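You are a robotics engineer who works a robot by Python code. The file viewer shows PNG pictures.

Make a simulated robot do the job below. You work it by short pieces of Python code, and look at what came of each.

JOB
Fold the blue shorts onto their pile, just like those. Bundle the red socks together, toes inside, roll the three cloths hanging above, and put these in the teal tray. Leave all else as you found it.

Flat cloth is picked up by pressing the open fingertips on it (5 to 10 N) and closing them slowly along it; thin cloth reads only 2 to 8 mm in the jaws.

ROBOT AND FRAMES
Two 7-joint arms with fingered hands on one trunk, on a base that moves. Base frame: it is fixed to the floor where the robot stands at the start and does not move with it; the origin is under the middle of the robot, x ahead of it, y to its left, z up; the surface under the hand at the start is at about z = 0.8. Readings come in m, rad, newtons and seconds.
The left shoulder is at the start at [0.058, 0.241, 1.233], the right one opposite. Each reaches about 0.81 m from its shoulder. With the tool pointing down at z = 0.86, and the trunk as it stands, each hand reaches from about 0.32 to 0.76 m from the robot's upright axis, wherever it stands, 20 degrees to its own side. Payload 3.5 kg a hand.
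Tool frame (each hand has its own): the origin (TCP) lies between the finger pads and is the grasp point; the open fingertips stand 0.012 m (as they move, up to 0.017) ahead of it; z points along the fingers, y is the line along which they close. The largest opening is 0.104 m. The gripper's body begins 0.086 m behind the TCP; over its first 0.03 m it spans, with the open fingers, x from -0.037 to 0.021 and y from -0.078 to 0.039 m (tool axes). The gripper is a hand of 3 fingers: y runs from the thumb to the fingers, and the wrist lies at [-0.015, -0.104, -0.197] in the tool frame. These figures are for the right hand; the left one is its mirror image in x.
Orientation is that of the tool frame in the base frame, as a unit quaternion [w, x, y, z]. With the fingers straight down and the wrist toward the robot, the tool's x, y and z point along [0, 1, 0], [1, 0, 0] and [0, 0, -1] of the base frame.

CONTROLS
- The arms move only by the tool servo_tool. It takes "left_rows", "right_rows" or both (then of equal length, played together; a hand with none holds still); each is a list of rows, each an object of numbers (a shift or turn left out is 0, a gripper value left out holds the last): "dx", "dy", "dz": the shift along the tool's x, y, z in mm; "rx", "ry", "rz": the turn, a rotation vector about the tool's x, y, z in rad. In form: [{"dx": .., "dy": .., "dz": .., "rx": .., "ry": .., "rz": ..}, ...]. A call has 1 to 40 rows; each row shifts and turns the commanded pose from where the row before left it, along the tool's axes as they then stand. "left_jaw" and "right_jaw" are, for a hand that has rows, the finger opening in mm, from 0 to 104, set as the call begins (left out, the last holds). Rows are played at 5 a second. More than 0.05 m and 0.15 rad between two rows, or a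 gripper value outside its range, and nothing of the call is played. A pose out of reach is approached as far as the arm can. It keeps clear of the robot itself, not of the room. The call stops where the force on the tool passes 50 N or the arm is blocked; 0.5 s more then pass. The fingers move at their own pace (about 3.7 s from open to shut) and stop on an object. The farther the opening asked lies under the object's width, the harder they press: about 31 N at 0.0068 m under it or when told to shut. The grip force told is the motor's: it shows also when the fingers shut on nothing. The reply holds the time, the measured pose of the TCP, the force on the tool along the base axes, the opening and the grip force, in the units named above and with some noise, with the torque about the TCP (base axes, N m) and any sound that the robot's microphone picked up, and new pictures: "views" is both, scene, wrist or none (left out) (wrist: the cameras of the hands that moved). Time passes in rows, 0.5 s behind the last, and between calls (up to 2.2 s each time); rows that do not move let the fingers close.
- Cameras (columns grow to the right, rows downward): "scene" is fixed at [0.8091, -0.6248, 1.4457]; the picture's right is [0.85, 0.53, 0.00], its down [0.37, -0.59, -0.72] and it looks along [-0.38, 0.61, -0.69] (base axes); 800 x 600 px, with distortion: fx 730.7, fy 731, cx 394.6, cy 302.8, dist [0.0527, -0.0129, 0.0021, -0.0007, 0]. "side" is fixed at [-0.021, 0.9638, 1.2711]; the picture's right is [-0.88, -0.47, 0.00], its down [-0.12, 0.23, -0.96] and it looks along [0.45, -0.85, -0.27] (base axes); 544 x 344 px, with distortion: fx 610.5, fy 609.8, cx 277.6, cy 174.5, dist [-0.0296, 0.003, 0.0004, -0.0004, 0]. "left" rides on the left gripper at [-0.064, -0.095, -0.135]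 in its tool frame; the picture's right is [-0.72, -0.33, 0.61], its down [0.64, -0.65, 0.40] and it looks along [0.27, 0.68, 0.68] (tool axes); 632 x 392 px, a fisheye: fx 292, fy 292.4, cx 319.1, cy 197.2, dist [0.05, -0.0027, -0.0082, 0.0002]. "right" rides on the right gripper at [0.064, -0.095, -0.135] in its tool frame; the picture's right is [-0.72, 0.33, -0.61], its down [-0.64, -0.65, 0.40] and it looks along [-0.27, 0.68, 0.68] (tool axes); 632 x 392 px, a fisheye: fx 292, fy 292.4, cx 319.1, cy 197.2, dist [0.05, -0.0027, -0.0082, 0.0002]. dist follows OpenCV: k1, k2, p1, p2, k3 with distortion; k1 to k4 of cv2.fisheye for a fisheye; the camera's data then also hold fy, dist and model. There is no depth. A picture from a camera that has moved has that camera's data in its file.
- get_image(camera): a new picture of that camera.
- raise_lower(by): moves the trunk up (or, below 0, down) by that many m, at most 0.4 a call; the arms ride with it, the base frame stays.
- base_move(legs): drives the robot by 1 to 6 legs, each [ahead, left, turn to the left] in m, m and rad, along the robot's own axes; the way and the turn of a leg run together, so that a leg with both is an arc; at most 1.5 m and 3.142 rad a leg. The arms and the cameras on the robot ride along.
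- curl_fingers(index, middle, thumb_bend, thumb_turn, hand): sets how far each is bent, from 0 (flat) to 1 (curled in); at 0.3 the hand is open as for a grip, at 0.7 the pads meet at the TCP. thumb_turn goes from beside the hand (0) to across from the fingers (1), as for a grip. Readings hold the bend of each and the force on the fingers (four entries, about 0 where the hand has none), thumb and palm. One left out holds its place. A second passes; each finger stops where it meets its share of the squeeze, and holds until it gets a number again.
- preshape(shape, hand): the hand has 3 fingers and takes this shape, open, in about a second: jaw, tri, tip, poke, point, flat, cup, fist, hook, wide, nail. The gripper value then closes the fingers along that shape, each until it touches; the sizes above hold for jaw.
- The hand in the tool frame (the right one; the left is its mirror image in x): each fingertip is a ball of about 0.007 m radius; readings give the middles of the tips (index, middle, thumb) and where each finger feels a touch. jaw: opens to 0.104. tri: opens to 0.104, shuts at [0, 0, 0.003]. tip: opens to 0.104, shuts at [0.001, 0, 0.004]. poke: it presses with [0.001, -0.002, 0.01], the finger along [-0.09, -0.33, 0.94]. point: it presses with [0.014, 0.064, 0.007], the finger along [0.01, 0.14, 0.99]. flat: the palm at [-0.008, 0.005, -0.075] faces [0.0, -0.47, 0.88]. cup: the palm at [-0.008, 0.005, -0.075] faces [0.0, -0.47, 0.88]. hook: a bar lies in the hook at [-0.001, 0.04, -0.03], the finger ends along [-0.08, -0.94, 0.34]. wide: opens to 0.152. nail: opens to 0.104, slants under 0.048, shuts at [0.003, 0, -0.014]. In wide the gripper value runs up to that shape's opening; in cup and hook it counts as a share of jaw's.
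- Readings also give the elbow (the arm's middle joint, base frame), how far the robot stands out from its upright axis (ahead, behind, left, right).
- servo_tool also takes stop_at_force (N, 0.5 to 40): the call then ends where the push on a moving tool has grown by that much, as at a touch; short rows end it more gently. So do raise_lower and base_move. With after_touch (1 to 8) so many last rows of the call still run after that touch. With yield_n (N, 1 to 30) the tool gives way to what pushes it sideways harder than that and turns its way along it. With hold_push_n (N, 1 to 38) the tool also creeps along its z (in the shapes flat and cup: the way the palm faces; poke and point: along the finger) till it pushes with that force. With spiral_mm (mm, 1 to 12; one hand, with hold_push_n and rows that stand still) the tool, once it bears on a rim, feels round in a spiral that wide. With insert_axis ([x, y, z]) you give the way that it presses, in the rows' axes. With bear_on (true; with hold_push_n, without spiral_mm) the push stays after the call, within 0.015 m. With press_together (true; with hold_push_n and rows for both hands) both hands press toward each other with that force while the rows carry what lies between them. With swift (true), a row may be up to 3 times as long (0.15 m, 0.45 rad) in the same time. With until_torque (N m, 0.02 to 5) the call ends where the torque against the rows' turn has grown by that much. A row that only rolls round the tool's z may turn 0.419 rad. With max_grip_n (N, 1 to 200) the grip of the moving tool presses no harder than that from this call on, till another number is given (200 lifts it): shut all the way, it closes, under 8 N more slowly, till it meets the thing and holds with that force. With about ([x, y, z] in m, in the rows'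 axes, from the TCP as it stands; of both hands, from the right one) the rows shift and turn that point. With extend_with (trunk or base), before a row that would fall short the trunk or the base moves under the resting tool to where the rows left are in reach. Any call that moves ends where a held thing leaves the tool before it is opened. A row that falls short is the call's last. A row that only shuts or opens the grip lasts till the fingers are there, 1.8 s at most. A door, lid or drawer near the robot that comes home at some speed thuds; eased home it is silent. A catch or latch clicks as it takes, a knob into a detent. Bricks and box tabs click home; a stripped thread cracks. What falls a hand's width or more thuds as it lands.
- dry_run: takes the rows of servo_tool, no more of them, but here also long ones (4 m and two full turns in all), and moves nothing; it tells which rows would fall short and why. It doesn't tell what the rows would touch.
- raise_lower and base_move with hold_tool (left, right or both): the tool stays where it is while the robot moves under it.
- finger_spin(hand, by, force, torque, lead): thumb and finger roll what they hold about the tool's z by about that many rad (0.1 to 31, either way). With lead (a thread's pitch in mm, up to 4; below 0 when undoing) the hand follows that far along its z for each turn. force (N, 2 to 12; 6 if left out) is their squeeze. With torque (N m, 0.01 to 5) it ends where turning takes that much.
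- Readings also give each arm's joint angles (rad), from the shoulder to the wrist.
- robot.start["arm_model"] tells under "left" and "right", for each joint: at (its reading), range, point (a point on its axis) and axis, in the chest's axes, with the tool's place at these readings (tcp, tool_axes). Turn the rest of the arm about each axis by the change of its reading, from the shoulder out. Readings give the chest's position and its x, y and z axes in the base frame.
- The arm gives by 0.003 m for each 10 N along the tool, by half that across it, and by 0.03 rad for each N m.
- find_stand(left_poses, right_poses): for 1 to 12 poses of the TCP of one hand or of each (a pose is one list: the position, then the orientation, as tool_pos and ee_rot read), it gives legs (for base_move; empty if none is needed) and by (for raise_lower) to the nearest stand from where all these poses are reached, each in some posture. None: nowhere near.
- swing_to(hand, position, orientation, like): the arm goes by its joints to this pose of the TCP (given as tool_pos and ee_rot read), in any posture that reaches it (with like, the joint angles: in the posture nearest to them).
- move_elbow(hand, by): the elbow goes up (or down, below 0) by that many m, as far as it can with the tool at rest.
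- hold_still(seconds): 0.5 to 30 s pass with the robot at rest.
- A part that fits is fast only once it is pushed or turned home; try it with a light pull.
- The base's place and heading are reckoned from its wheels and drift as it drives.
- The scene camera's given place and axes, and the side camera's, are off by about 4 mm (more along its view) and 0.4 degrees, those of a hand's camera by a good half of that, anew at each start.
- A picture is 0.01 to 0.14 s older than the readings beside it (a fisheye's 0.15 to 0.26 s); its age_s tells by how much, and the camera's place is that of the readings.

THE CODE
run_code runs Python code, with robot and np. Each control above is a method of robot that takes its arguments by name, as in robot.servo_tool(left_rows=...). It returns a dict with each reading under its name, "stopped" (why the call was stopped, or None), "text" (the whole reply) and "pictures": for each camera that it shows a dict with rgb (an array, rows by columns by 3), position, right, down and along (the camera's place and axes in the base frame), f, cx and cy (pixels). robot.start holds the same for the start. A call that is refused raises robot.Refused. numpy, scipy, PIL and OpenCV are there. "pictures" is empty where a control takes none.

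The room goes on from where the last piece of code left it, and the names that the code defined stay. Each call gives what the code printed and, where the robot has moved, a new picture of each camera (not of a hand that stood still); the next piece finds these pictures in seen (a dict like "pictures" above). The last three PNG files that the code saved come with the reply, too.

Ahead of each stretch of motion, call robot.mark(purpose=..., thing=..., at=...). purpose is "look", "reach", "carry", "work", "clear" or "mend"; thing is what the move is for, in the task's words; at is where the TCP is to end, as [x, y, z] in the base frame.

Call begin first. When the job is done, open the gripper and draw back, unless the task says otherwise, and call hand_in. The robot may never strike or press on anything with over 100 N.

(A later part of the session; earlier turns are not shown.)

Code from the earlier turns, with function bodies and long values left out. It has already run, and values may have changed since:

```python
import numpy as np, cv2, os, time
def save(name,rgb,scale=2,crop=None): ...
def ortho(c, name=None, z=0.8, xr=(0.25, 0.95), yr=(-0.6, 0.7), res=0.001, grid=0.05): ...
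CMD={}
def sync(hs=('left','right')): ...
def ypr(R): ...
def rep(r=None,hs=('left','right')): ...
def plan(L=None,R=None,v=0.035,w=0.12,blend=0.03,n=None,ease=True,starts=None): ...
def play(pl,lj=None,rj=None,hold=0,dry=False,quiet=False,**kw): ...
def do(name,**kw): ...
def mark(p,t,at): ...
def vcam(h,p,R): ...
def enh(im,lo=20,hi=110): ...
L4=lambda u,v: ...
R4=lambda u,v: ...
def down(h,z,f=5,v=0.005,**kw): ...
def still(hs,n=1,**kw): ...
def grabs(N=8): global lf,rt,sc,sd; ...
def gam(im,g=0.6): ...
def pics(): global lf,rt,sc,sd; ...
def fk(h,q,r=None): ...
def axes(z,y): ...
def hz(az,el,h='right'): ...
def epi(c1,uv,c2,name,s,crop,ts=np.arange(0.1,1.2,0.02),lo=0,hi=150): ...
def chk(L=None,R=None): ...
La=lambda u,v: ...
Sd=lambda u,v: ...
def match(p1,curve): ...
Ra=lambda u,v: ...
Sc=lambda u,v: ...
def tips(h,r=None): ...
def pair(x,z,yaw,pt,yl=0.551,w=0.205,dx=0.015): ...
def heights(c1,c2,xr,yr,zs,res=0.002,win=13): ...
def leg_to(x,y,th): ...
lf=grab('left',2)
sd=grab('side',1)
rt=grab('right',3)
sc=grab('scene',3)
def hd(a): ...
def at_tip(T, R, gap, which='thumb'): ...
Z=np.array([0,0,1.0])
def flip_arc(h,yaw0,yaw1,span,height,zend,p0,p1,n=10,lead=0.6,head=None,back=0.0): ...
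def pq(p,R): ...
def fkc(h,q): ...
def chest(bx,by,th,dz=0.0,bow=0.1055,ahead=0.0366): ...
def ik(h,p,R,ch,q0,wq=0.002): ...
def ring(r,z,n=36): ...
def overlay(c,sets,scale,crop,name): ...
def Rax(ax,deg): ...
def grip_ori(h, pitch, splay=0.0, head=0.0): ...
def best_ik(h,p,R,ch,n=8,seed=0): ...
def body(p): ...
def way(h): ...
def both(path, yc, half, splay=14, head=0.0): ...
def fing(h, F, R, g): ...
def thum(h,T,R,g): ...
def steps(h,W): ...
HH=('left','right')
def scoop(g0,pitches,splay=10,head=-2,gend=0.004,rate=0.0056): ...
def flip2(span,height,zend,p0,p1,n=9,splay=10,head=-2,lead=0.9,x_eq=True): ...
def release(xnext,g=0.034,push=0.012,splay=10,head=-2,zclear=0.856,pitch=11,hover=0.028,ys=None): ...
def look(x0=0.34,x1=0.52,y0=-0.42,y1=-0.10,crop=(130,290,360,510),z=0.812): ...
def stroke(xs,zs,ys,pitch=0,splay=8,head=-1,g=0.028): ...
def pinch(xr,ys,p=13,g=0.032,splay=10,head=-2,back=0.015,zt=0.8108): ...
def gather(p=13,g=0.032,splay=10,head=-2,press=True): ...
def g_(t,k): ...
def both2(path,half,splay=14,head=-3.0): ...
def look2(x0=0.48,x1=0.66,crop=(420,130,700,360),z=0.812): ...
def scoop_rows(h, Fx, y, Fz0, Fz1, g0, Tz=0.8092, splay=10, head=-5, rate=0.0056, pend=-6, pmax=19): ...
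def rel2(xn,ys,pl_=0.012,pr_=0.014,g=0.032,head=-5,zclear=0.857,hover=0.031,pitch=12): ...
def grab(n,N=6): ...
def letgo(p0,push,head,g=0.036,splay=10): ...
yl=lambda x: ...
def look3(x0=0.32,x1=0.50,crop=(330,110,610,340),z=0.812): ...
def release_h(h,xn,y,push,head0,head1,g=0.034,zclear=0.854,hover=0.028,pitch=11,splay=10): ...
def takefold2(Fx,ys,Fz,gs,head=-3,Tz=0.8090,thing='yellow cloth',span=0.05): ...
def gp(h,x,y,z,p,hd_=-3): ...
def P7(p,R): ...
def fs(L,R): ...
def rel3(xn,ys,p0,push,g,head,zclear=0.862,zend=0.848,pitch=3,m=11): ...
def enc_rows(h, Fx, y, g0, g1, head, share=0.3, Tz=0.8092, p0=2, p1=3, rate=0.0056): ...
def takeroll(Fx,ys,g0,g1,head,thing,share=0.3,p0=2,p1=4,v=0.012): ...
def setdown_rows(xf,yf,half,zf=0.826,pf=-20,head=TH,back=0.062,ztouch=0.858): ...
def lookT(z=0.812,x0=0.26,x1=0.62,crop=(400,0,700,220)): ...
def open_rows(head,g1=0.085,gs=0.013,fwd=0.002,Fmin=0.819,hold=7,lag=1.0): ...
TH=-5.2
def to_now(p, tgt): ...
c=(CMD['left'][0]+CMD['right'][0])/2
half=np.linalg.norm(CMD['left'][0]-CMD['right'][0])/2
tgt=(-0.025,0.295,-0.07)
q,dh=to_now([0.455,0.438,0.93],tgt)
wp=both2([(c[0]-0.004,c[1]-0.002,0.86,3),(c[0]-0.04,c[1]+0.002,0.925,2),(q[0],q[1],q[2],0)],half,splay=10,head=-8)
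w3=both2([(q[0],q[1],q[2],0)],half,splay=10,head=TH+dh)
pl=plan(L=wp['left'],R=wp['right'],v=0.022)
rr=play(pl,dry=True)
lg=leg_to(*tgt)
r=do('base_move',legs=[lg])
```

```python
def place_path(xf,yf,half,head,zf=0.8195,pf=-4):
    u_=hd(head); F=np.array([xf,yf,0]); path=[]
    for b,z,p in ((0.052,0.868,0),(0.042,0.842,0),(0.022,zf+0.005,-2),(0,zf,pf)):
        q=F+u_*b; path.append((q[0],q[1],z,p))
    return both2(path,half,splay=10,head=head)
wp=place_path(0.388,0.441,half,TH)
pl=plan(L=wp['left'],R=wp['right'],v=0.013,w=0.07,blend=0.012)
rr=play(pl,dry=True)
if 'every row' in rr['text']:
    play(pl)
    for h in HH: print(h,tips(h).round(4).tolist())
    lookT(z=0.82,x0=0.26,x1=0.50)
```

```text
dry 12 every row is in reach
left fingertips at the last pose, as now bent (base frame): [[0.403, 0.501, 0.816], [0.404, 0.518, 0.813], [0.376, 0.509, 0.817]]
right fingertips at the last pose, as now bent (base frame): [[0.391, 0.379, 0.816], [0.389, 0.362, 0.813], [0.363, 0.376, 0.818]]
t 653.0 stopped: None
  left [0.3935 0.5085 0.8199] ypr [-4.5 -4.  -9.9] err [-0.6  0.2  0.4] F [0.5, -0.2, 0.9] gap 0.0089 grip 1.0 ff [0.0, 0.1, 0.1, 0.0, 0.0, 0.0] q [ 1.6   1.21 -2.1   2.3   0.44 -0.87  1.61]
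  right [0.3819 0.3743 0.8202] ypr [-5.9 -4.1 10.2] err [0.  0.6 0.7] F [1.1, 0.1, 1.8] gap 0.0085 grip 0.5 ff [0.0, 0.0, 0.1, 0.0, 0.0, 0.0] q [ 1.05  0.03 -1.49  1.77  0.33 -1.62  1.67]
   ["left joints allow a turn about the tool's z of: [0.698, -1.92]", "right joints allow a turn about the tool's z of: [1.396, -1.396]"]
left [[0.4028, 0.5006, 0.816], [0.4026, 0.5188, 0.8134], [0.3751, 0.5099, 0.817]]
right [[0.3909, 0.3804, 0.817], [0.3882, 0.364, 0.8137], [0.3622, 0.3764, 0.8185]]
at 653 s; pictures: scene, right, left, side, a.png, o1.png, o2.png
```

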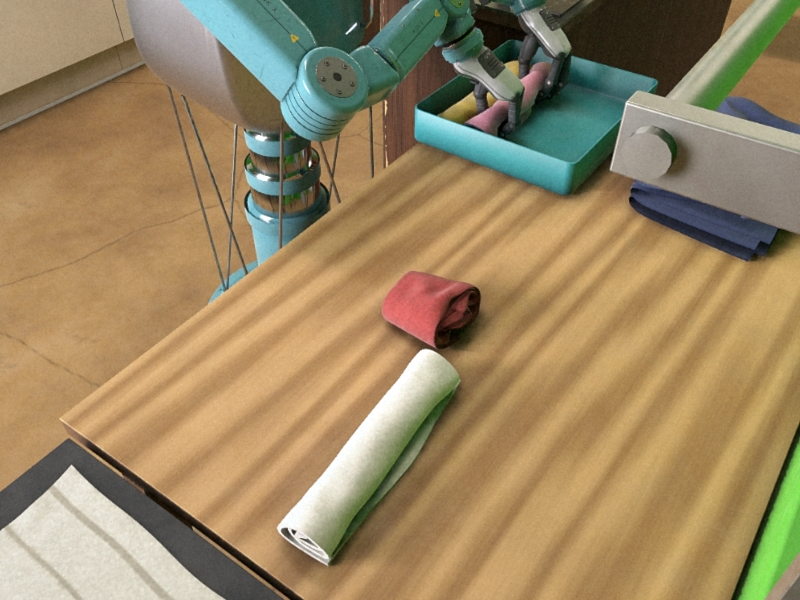

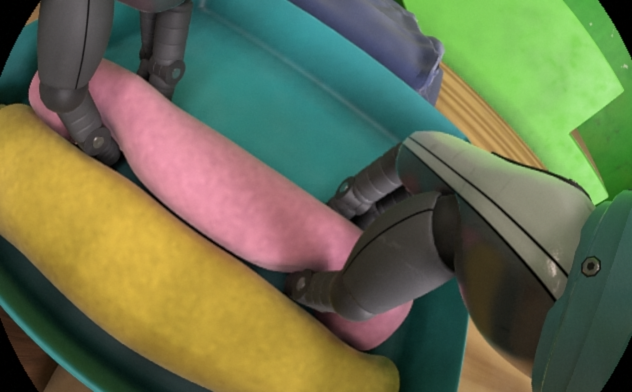

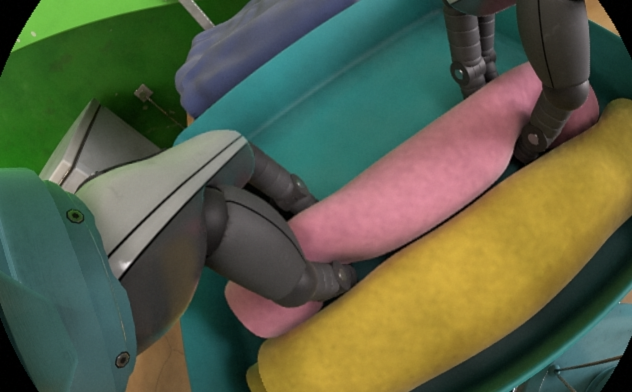

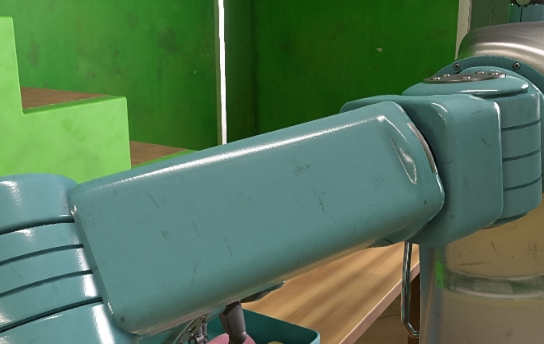

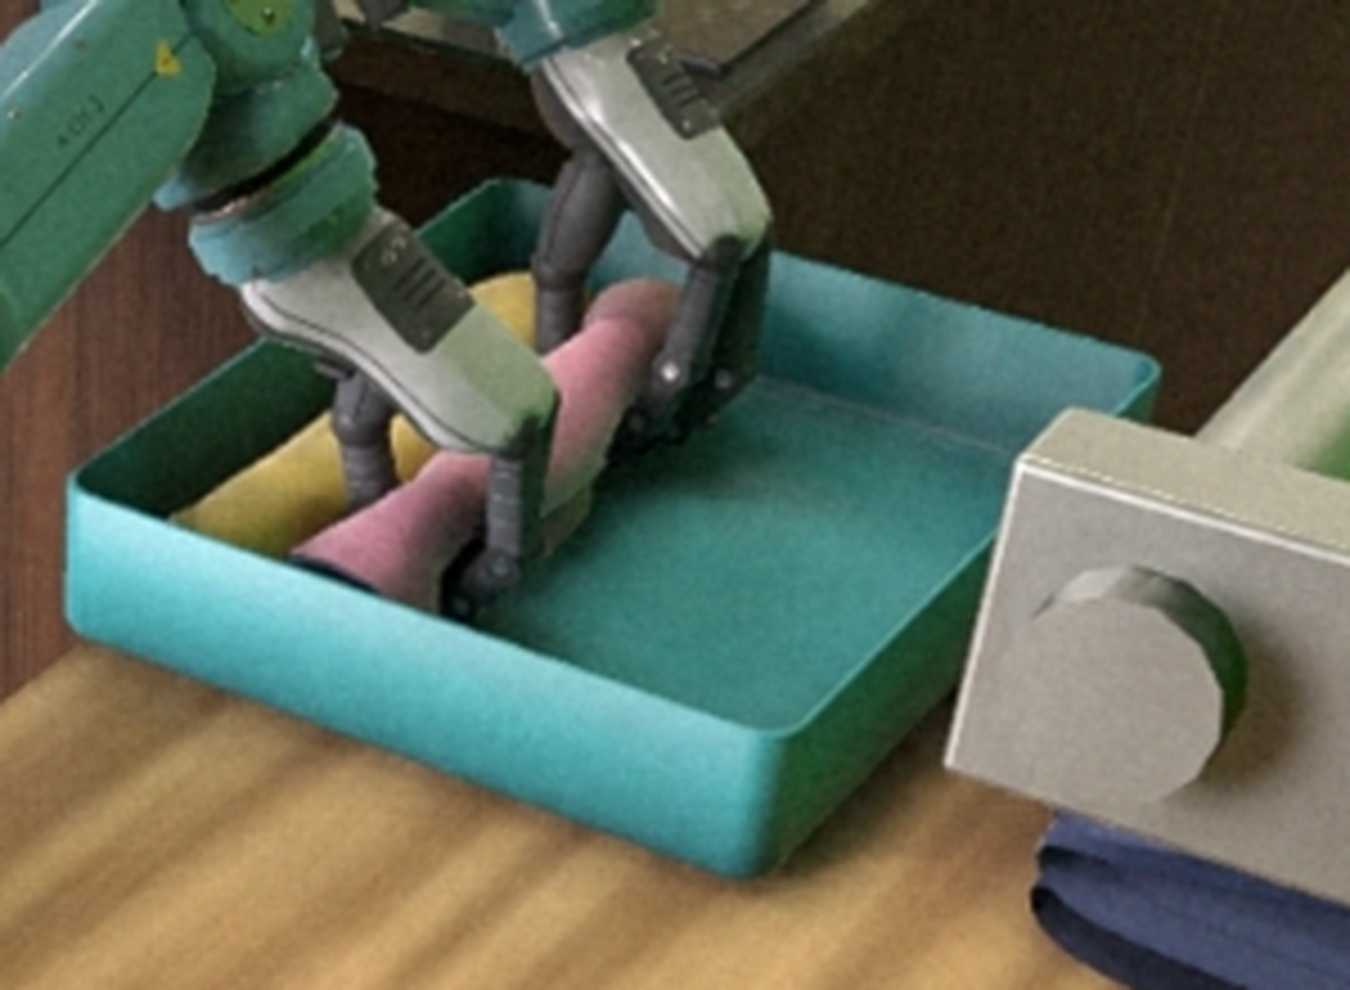

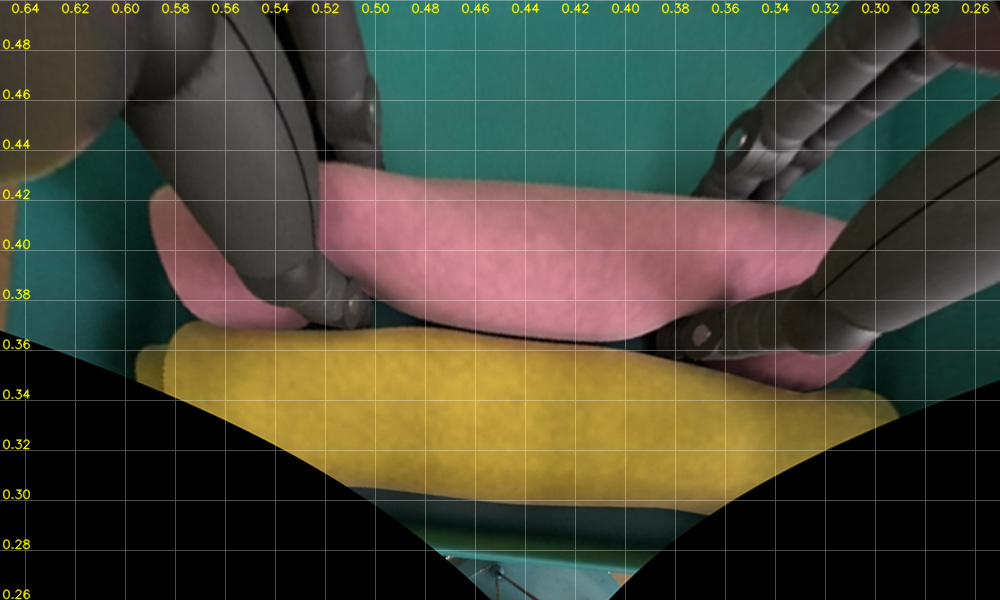

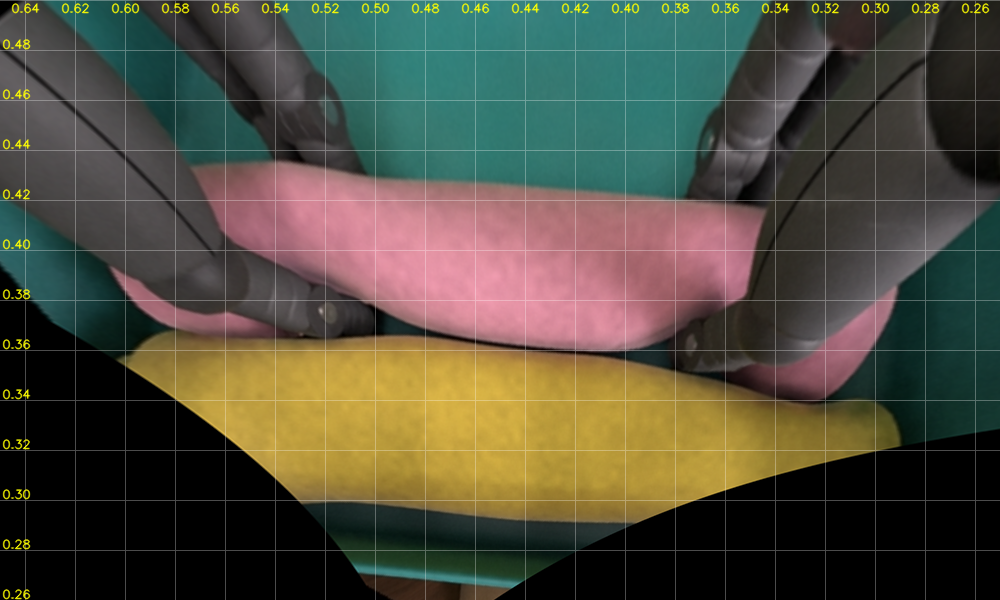

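```python
def let_roll(head,jaw=58,dxs=0.0):
    sync(); u_=hd(head); W={h:[] for h in HH}
    for h in HH:
        P=CMD[h][0].copy()
        for f,dz,p in ((0.1,0.0015,-3),(0.2,0.002,-2),(0.3,0.002,-1.5),(0.4,0.002,-1),(0.5,0.002,-1),(0.65,0.002,-1),(0.8,0.002,-1),(0.9,0.003,-1),(1,0.005,-1),(1,0.010,-1),(1,0.019,-1),(1,0.032,-1),(1,0.048,-0.5),(1,0.063,0),(1,0.073,0)):
            W[h].append((P+u_*(dxs*f+max(0,dz-0.03)*0.3)+Z*dz,grip_ori(h,p,10,head)))
    return W
W=let_roll(TH)
rr=play(W,dry=True)
if 'every row' in rr['text']:
    mark('clear','pink cloth',(W['left'][-1][0]+W['right'][-1][0])/2)
    play(W,lj=60,rj=60)
    for h in HH: print(h,tips(h).round(4).tolist())
    lookT(z=0.82,x0=0.26,x1=0.60)
```

```text
dry 15 every row is in reach
left fingertips at the last pose, as now bent (base frame): [[0.416, 0.499, 0.89], [0.418, 0.517, 0.886], [0.389, 0.508, 0.889]]
right fingertips at the last pose, as now bent (base frame): [[0.404, 0.378, 0.889], [0.402, 0.361, 0.887], [0.376, 0.374, 0.889]]
t 656.9 stopped: None
  left [0.4065 0.5076 0.8926] ypr [ -5.1  -0.4 -10.1] err [ 0.2  0.3 -0.3] F [0.6, 0.6, -0.4] gap 0.0588 grip 0.1 ff [0.1, 0.0, 0.0, 0.0, 0.1, 0.0] q [ 1.74  1.3  -2.    2.41  0.64 -0.96  1.48]
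  right [0.3951 0.3723 0.8923] ypr [-5.2 -0.   9.7] err [ 0.4 -0.8 -0.9] F [0.1, -0.2, 0.1] gap 0.0585 grip 0.0 ff [0.1, 0.0, 0.0, 0.1, 0.0, 0.1] q [ 1.15  0.   -1.41  1.87  0.37 -1.78  1.64]
   ["left joints allow a turn about the tool's z of: [0.524, -1.745]", "right joints allow a turn about the tool's z of: [1.571, -3.491]"]
left [[0.4424, 0.4977, 0.89], [0.444, 0.515, 0.8864], [0.3688, 0.5108, 0.8897]]
right [[0.4331, 0.3766, 0.8902], [0.4317, 0.3593, 0.8861], [0.357, 0.3758, 0.8893]]
at 657 s; pictures: scene, right, left, side, a.png, o1.png, o2.png
```

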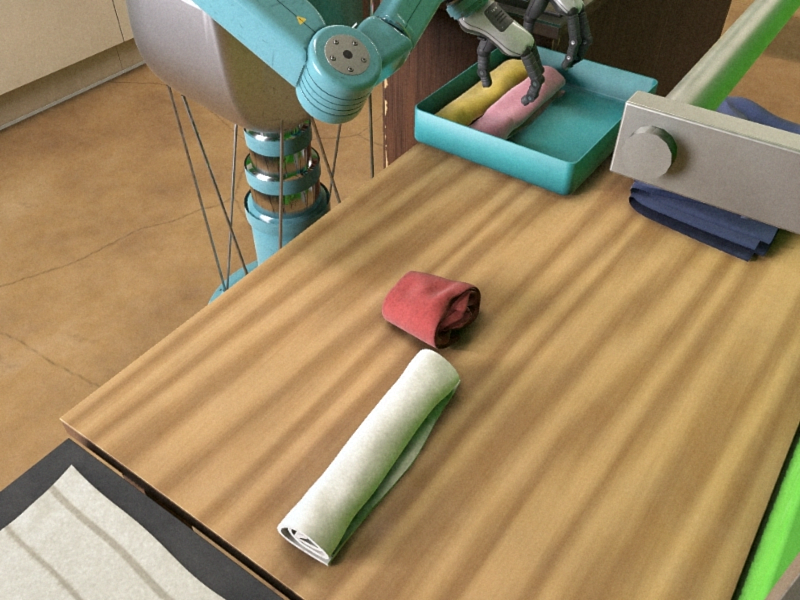

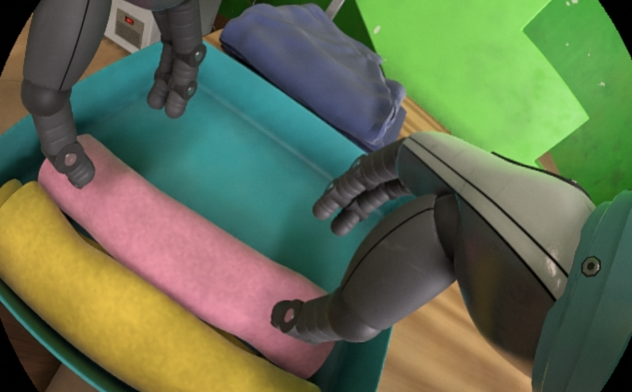

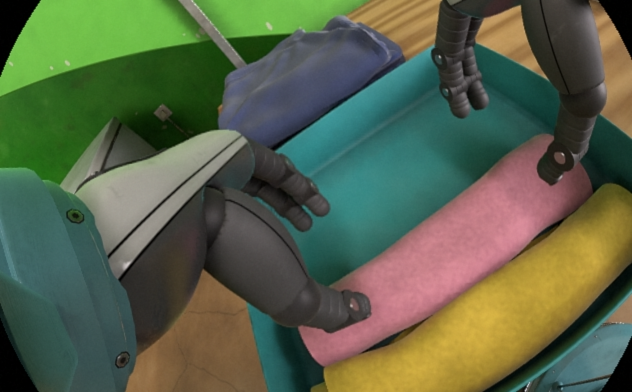

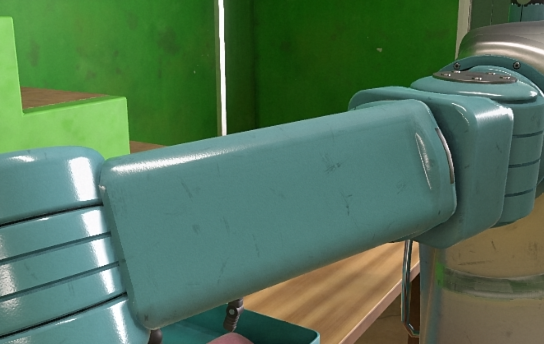

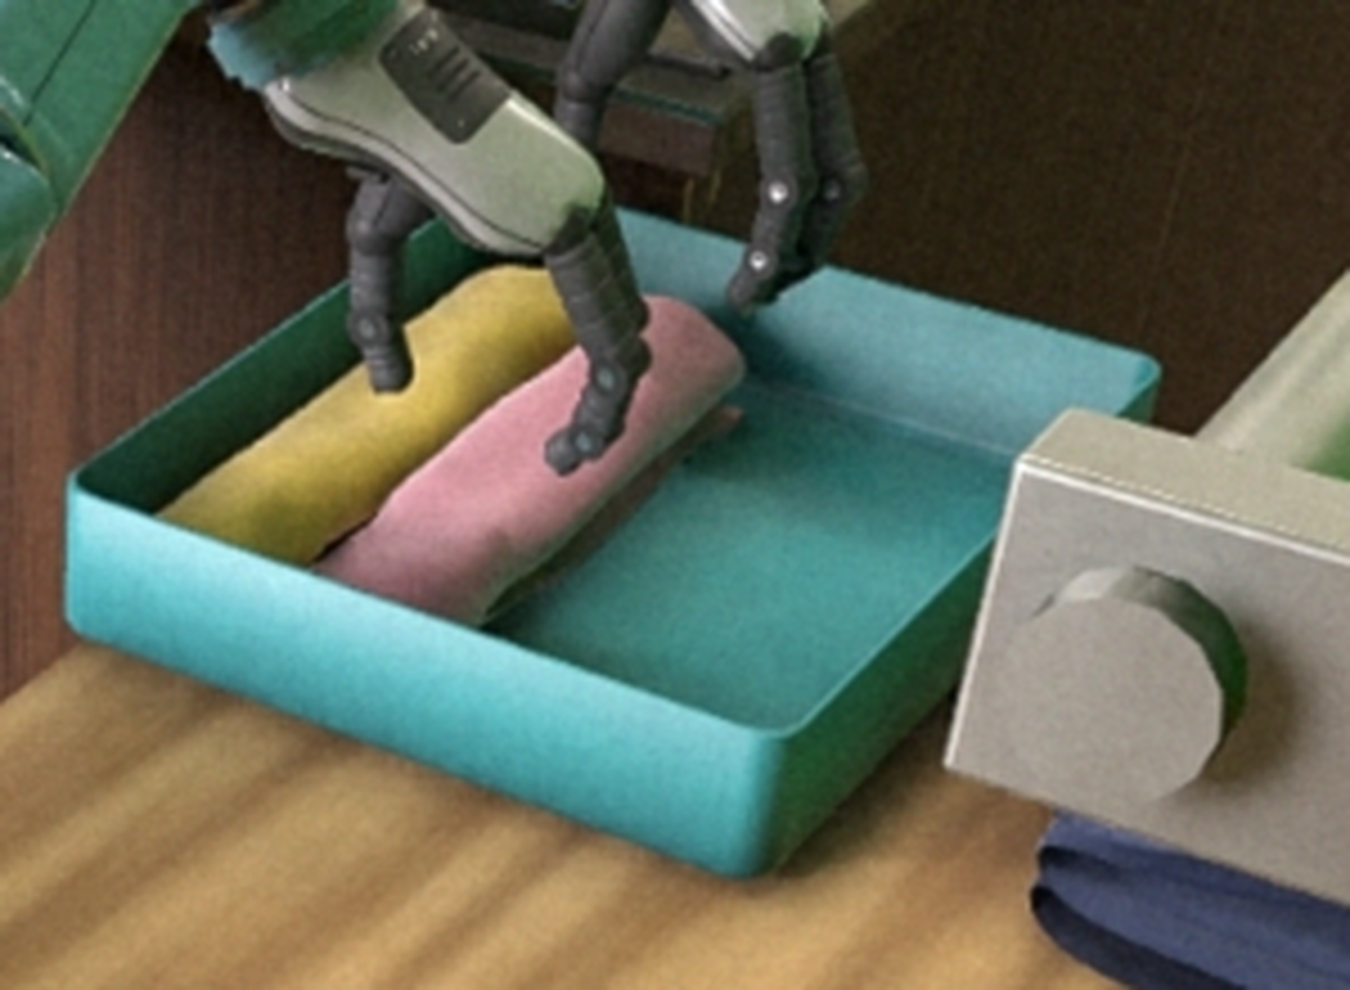

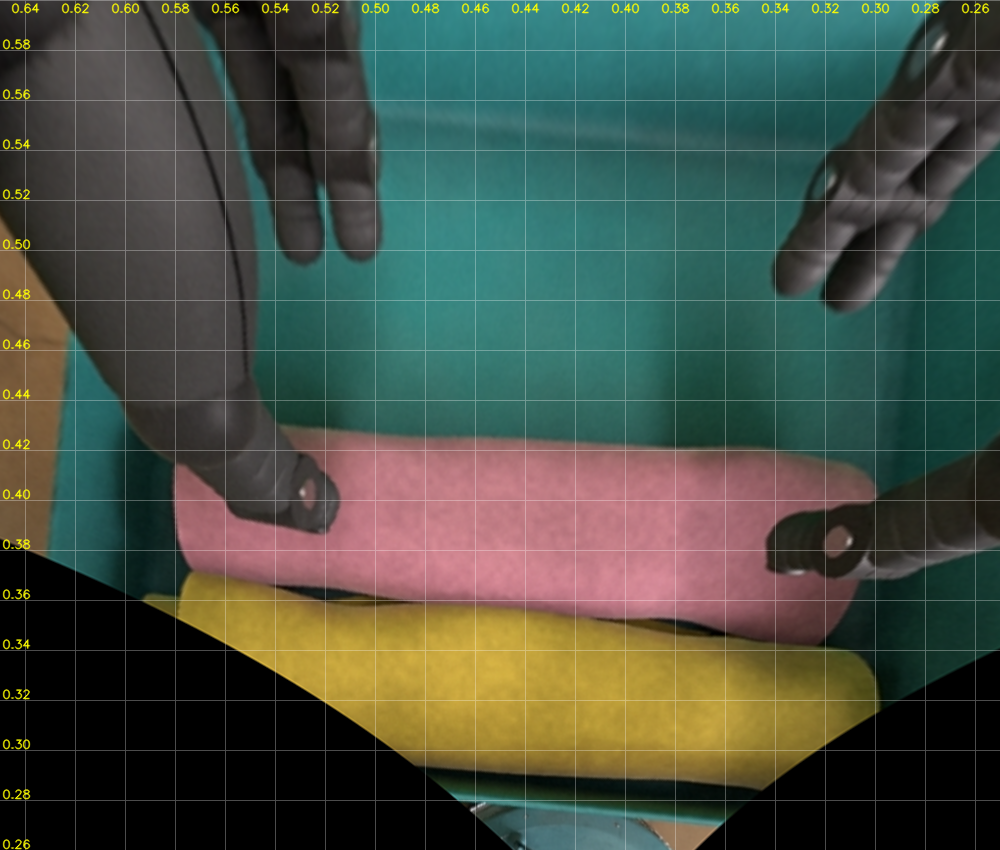

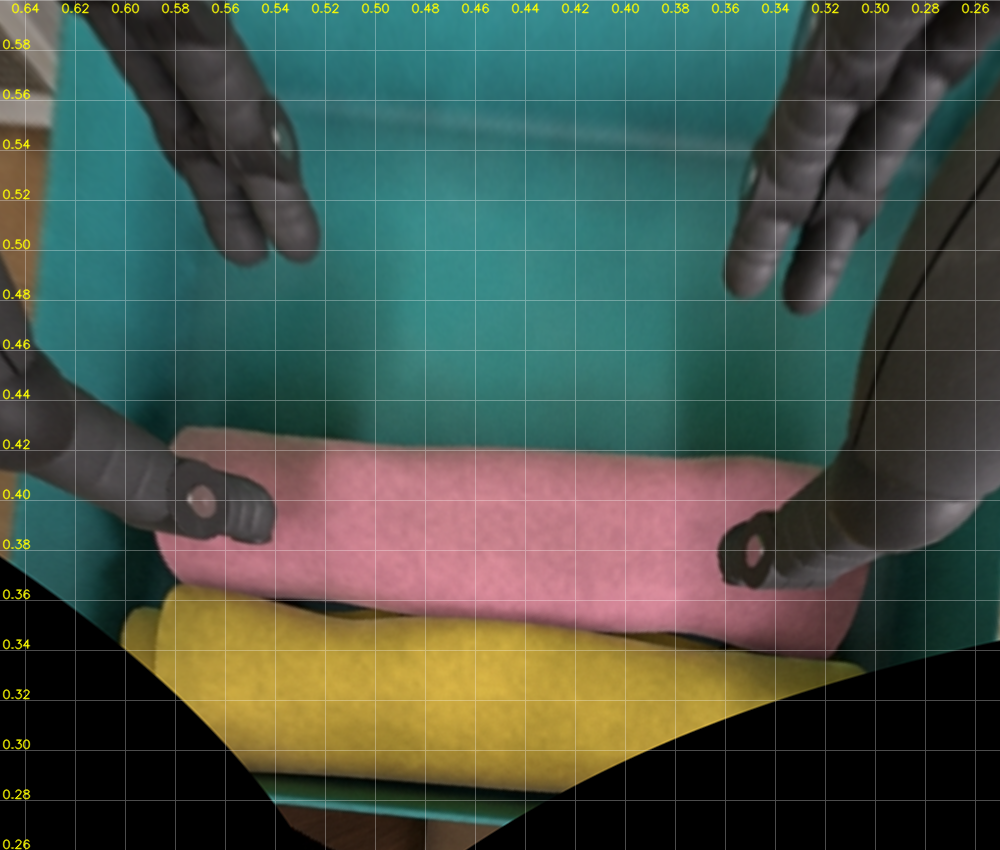

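```python
sync()
ortho(sc,'o3.png',z=0.812,xr=(0.42,0.66),yr=(-0.42,0.02),res=0.0005,grid=0.02)
tgt=(-0.005,-0.17,-0.07)
q,dh=to_now([0.553,-0.262,0.888],tgt); print(q,dh)
wp=both2([(q[0],q[1],q[2],3)],0.066,splay=10,head=-4+dh)
pl=plan(L=wp['left'],R=wp['right'],v=0.036)
wp2=both2([(q[0]+0.005,q[1],0.814,2)],0.066,splay=10,head=-4+dh)
rr=play({h:pl[h]+wp2[h] for h in HH},dry=True)
if 'every row' in rr['text']:
    mark('reach','white cloth',[0.558,-0.262,0.814])
    play(pl,lj=84,rj=84)
    lg=leg_to(*tgt); print(lg)
    r=do('base_move',legs=[lg]); sync(); rep(); print(r['robot x, y, heading'])
    look(0.46,0.68,-0.43,-0.10,(250,330,490,580),0.812)
```

```text
[0.53   0.2073 0.888 ] -0.17188733853924631
dry 10 every row is in reach
left fingertips at the last pose, as now bent (base frame): [[0.577, 0.263, 0.813], [0.578, 0.28, 0.81], [0.502, 0.275, 0.81]]
right fingertips at the last pose, as now bent (base frame): [[0.568, 0.147, 0.812], [0.567, 0.129, 0.809], [0.493, 0.145, 0.809]]
t 659.1 stopped: None
  left [0.5353 0.2722 0.8888] ypr [-4.7  3.  -9.8] err [ 0.5 -1.   0.8] F [0.5, -0.3, -0.4] gap 0.0821 grip 0.1 ff [0.1, 0.0, 0.0, 0.0, 0.0, 0.0] q [ 1.68  0.35 -1.86  1.7   0.74 -1.08  1.72]
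  right [0.5255 0.141  0.8876] ypr [-3.5  2.9 10.2] err [ 0.3 -0.5 -0.4] F [-0.3, 0.2, 0.0] gap 0.081 grip 0.2 ff [0.0, 0.0, 0.0, 0.0, 0.0, 0.1] q [ 1.2   0.66 -1.25  1.85  0.61 -1.22  1.23]
   ["left joints allow a turn about the tool's z of: [0.873, -1.92]", "right joints allow a turn about the tool's z of: [2.443, -2.443]"]
[0.056289835338831626, -0.4681750860573635, 0.002999999999999989]
t 662.1 stopped: None
  left [ 0.5553 -0.2046  0.8887] ypr [-4.5  3.2 -9.9] err [0. 0. 0.] F [1.0, -0.3, 0.4] gap 0.0821 grip 0.1 ff [0.0, 0.1, 0.0, 0.0, 0.1, 0.0] q [ 1.68  0.35 -1.86  1.7   0.74 -1.08  1.72]
  right [ 0.5462 -0.3353  0.8871] ypr [-3.3  3.  10.2] err [0. 0. 0.] F [-0.2, -0.5, 0.1] gap 0.081 grip 0.0 ff [0.1, 0.1, 0.0, 0.0, 0.0, 0.0] q [ 1.2   0.65 -1.25  1.85  0.6  -1.22  1.24]
[-0.0023, -0.1807, -0.072]
at 662 s; pictures: scene, right, left, side, a.png, o1.png, o2.png
```

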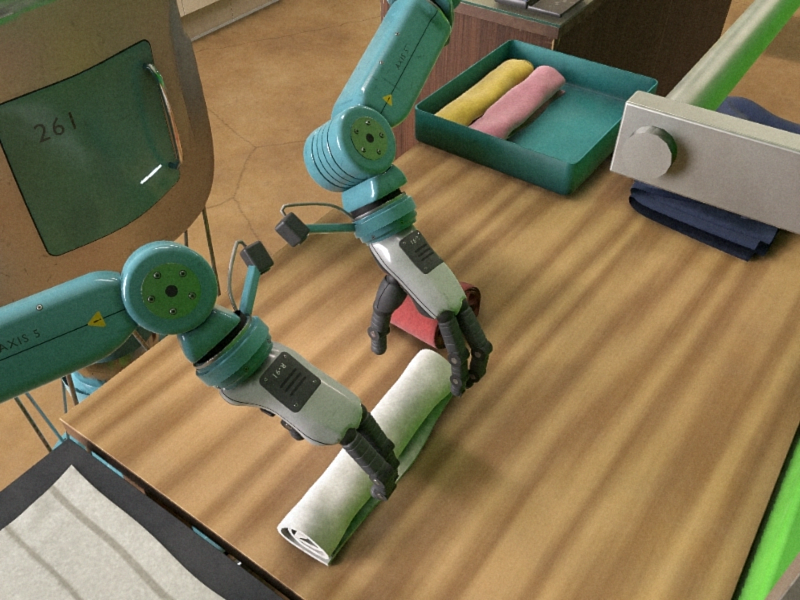

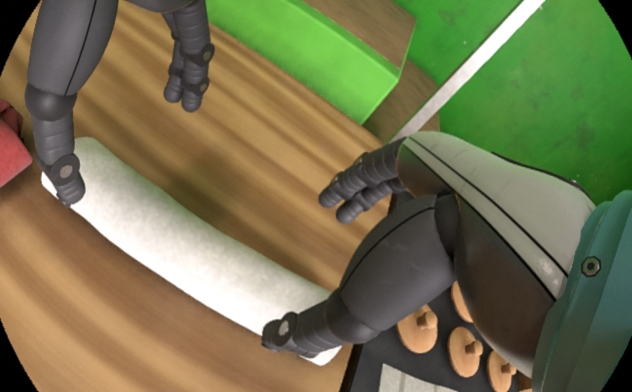

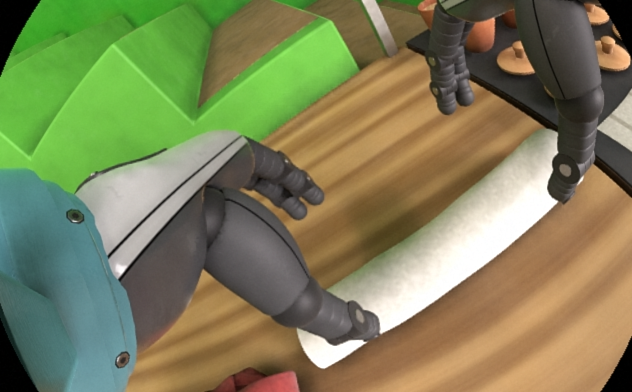

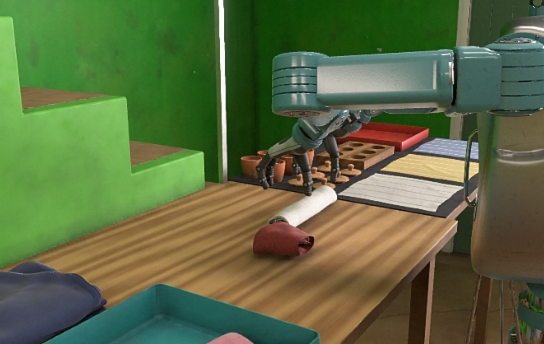

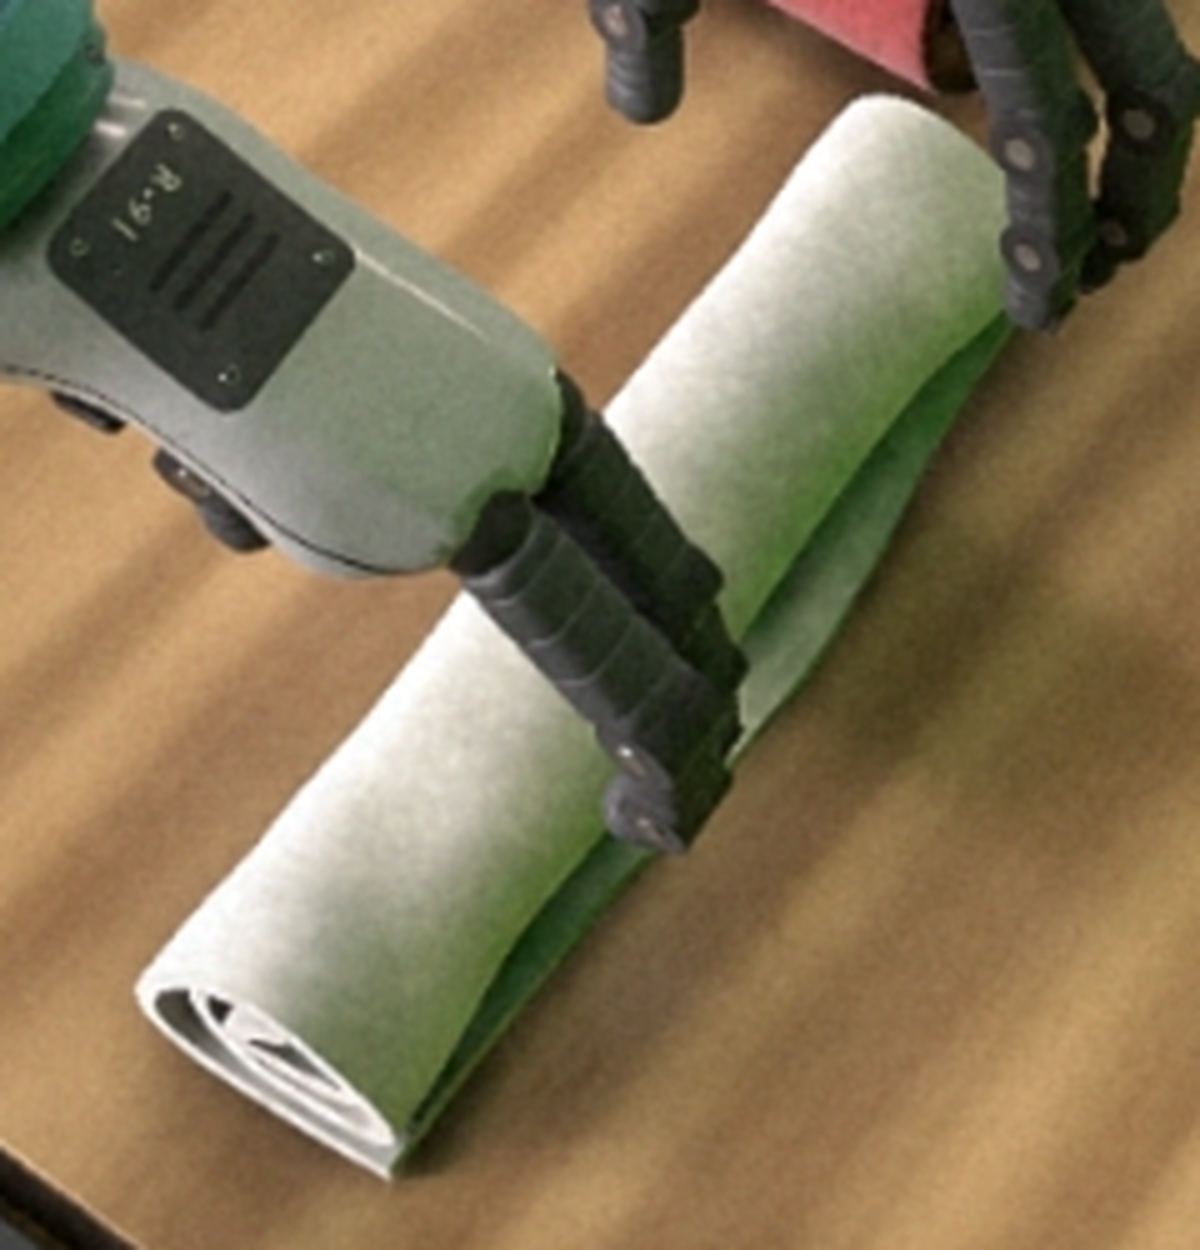

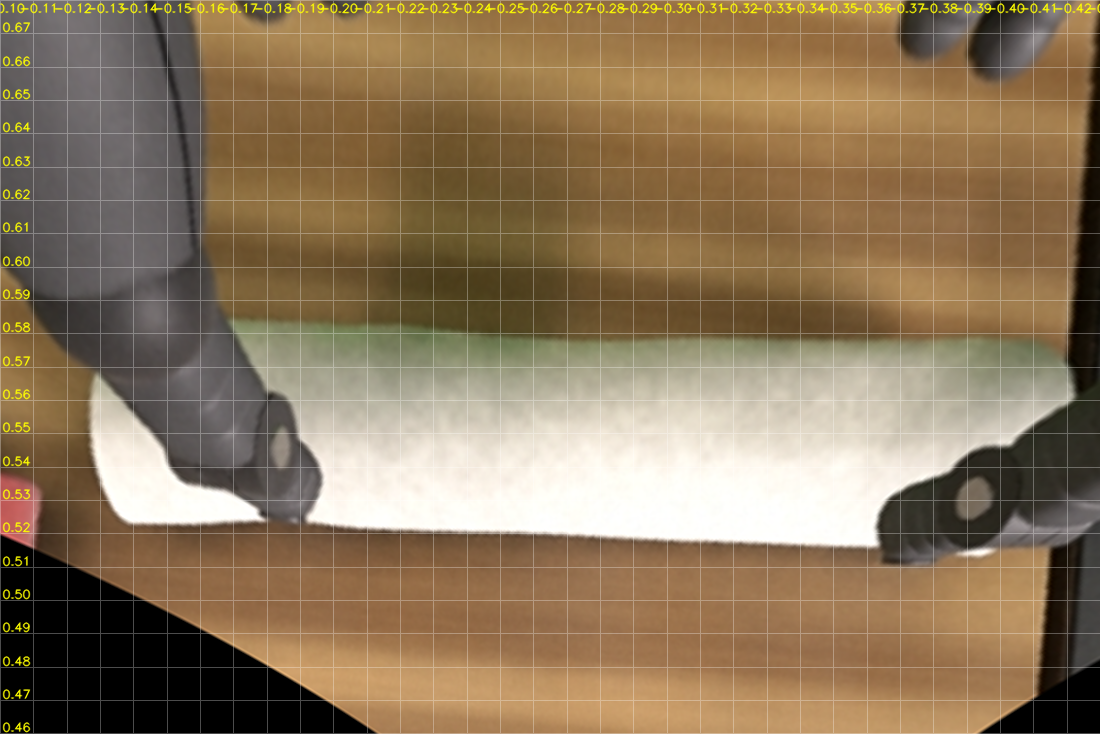

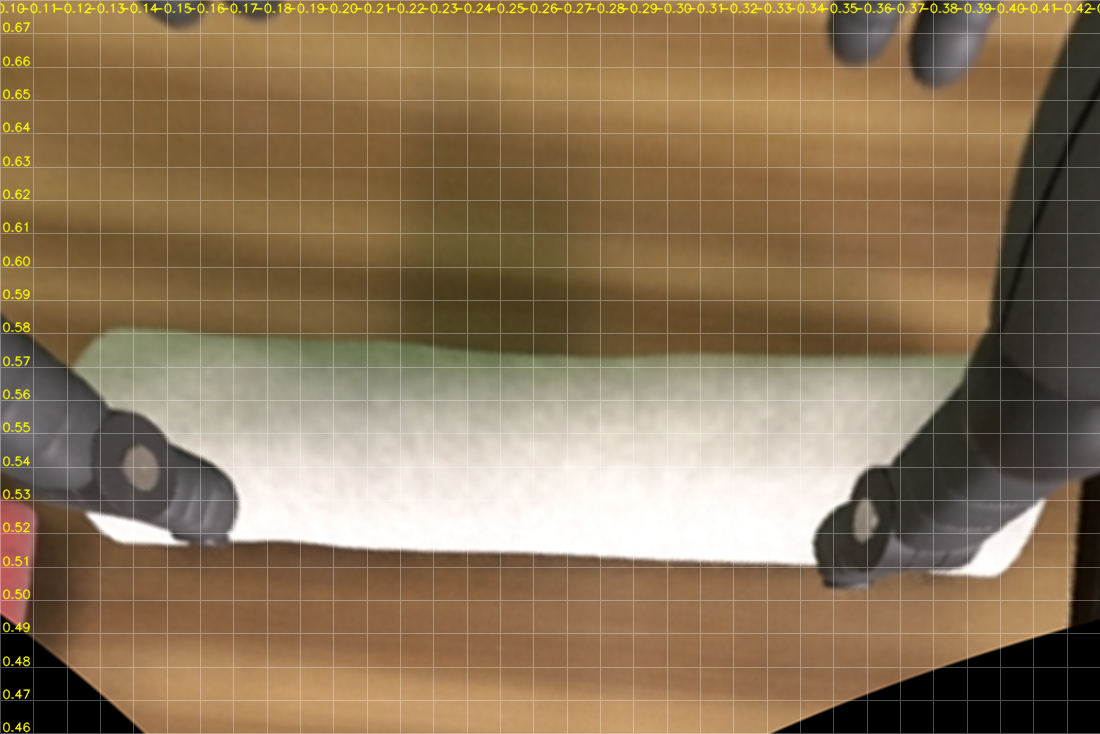

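```python
takeroll({'left':0.597,'right':0.592},{'left':-0.203,'right':-0.337},0.080,0.016,-2.2,'white cloth',share=0.3,v=0.015)
sync()
c=(CMD['left'][0]+CMD['right'][0])/2; half=np.linalg.norm(CMD['left'][0]-CMD['right'][0])/2; print(c,half)
tgt=(0.005,0.295,-0.07)
q,dh=to_now([0.492,0.434,0.925],tgt); print(q,dh)
wp=both2([(c[0]-0.002,c[1]+0.001,0.86,3),(c[0]-0.008,c[1]+0.03,0.918,2),(q[0],q[1],q[2],0)],half,splay=10,head=-2.6)
w3=both2([(q[0],q[1],q[2],0)],half,splay=10,head=TH+dh)
for h in HH: wp[h][-1]=w3[h][0]
pl=plan(L=wp['left'],R=wp['right'],v=0.022)
rr=play(pl,dry=True)
if 'every row' in rr['text']:
    mark('carry','white cloth',[0.442,0.436,0.82])
    play(pl,lj=12,rj=12)
    for h in HH: 
        t=tips(h); print(h,t.round(4).tolist(), round(np.linalg.norm(t[:2].mean(0)-t[2]),4))
    pics(); save('a.png',sc['rgb'],4,(300,130,600,400)); save('b.png',sd['rgb'],4,(120,110,400,300))
```

```text
dry 19 every row is in reach
left fingertips at the last pose, as now bent (base frame): [[0.611, -0.21, 0.813], [0.612, -0.193, 0.811], [0.513, -0.2, 0.807]]
right fingertips at the last pose, as now bent (base frame): [[0.607, -0.331, 0.814], [0.606, -0.348, 0.811], [0.508, -0.333, 0.807]]
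t 664.4 stopped: None
  left [ 0.5501 -0.2011  0.8138] ypr [-2.5  2.1 -9.8] err [ 0.2 -0.4 -0. ] F [0.4, 0.7, 0.4] gap 0.0807 grip 0.0 ff [0.0, 0.0, 0.0, 0.1, 0.0, 0.1] q [ 1.53  0.31 -1.91  1.6   0.59 -1.03  1.8 ]
  right [ 0.5443 -0.3358  0.8136] ypr [-2.1  1.9  9.9] err [-0.6 -0.1 -0.2] F [0.1, -0.1, 0.8] gap 0.0773 grip 0.1 ff [0.0, 0.1, 0.0, 0.1, 0.0, 0.1] q [ 1.08  0.62 -1.29  1.72  0.5  -1.07  1.22]
   ["left joints allow a turn about the tool's z of: [2.094, -1.745]", "right joints allow a turn about the tool's z of: [2.094, -0.698]"]
left [[0.5971, -0.2092, 0.8126], [0.5974, -0.1926, 0.8104], [0.5021, -0.1991, 0.8095]]
right [[0.5919, -0.3317, 0.8123], [0.5911, -0.3485, 0.8088], [0.4966, -0.3324, 0.8096]]
t 667.3 stopped: None
  left [ 0.5622 -0.202   0.8138] ypr [-2.8  3.9 -9.9] err [-0.4 -0.8  0.5] F [0.1, -0.6, 2.2] gap 0.0148 grip 0.9 ff [0.0, 0.1, 0.1, 0.0, 0.0, 0.1] q [ 1.52  0.3  -1.9   1.56  0.56 -1.01  1.8 ]
  right [ 0.5568 -0.3355  0.8142] ypr [-1.8  3.7 10. ] err [-0.8  0.7  0.9] F [-1.1, 0.4, 2.3] gap 0.0133 grip 0.8 ff [0.0, 0.1, 0.0, 0.0, 0.0, 0.0] q [ 1.08  0.6  -1.28  1.68  0.48 -1.04  1.21]
   ["left joints allow a turn about the tool's z of: [2.094, -1.571]", "right joints allow a turn about the tool's z of: [2.094, -0.698]"]
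left [[0.573, -0.2088, 0.8117], [0.5755, -0.1923, 0.8085], [0.5436, -0.2023, 0.8098]] 0.0307
right [[0.5692, -0.329, 0.8124], [0.5685, -0.3461, 0.8099], [0.5375, -0.3327, 0.8089]] 0.0318
[ 0.5595 -0.2688  0.814 ] 0.06680488380350647
[ 0.485  -0.0432  0.925 ] -0.11459155902616396
dry 16 every row is in reach
left fingertips at the last pose, as now bent (base frame): [[0.502, 0.017, 0.921], [0.504, 0.033, 0.918], [0.472, 0.025, 0.921]]
right fingertips at the last pose, as now bent (base frame): [[0.49, -0.105, 0.92], [0.488, -0.121, 0.917], [0.457, -0.107, 0.919]]
t 670.9 stopped: None
  left [0.4914 0.0236 0.9244] ypr [-5.2 -0.  -9.9] err [ 0.2  0.3 -0.6] F [0.9, -0.7, -0.4] gap 0.0137 grip 4.6 ff [0.1, 0.0, 0.1, 0.0, 0.0, 0.0] q [ 1.85  1.17 -1.95  2.2   0.87 -0.92  1.34]
  right [ 0.4771 -0.11    0.9228] ypr [-4.7  0.6  9.9] err [-1.7 -0.3 -2.2] F [0.4, 0.7, 0.4] gap 0.0096 grip 0.7 ff [0.1, 0.1, 0.0, 0.1, 0.1, 0.1] q [ 1.29  0.01 -1.35  1.7   0.49 -1.65  1.55]
   ["left joints allow a turn about the tool's z of: [0.524, -2.094]", "right joints allow a turn about the tool's z of: [1.222, -2.618]"]
left [[0.4996, 0.0173, 0.9224], [0.5023, 0.0325, 0.9195], [0.4745, 0.0244, 0.9229]] 0.0265
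right [[0.4883, -0.1035, 0.919], [0.4866, -0.121, 0.9172], [0.4579, -0.1083, 0.9198]] 0.0299
at 671 s; pictures: scene, right, left, side, a.png, b.png
```

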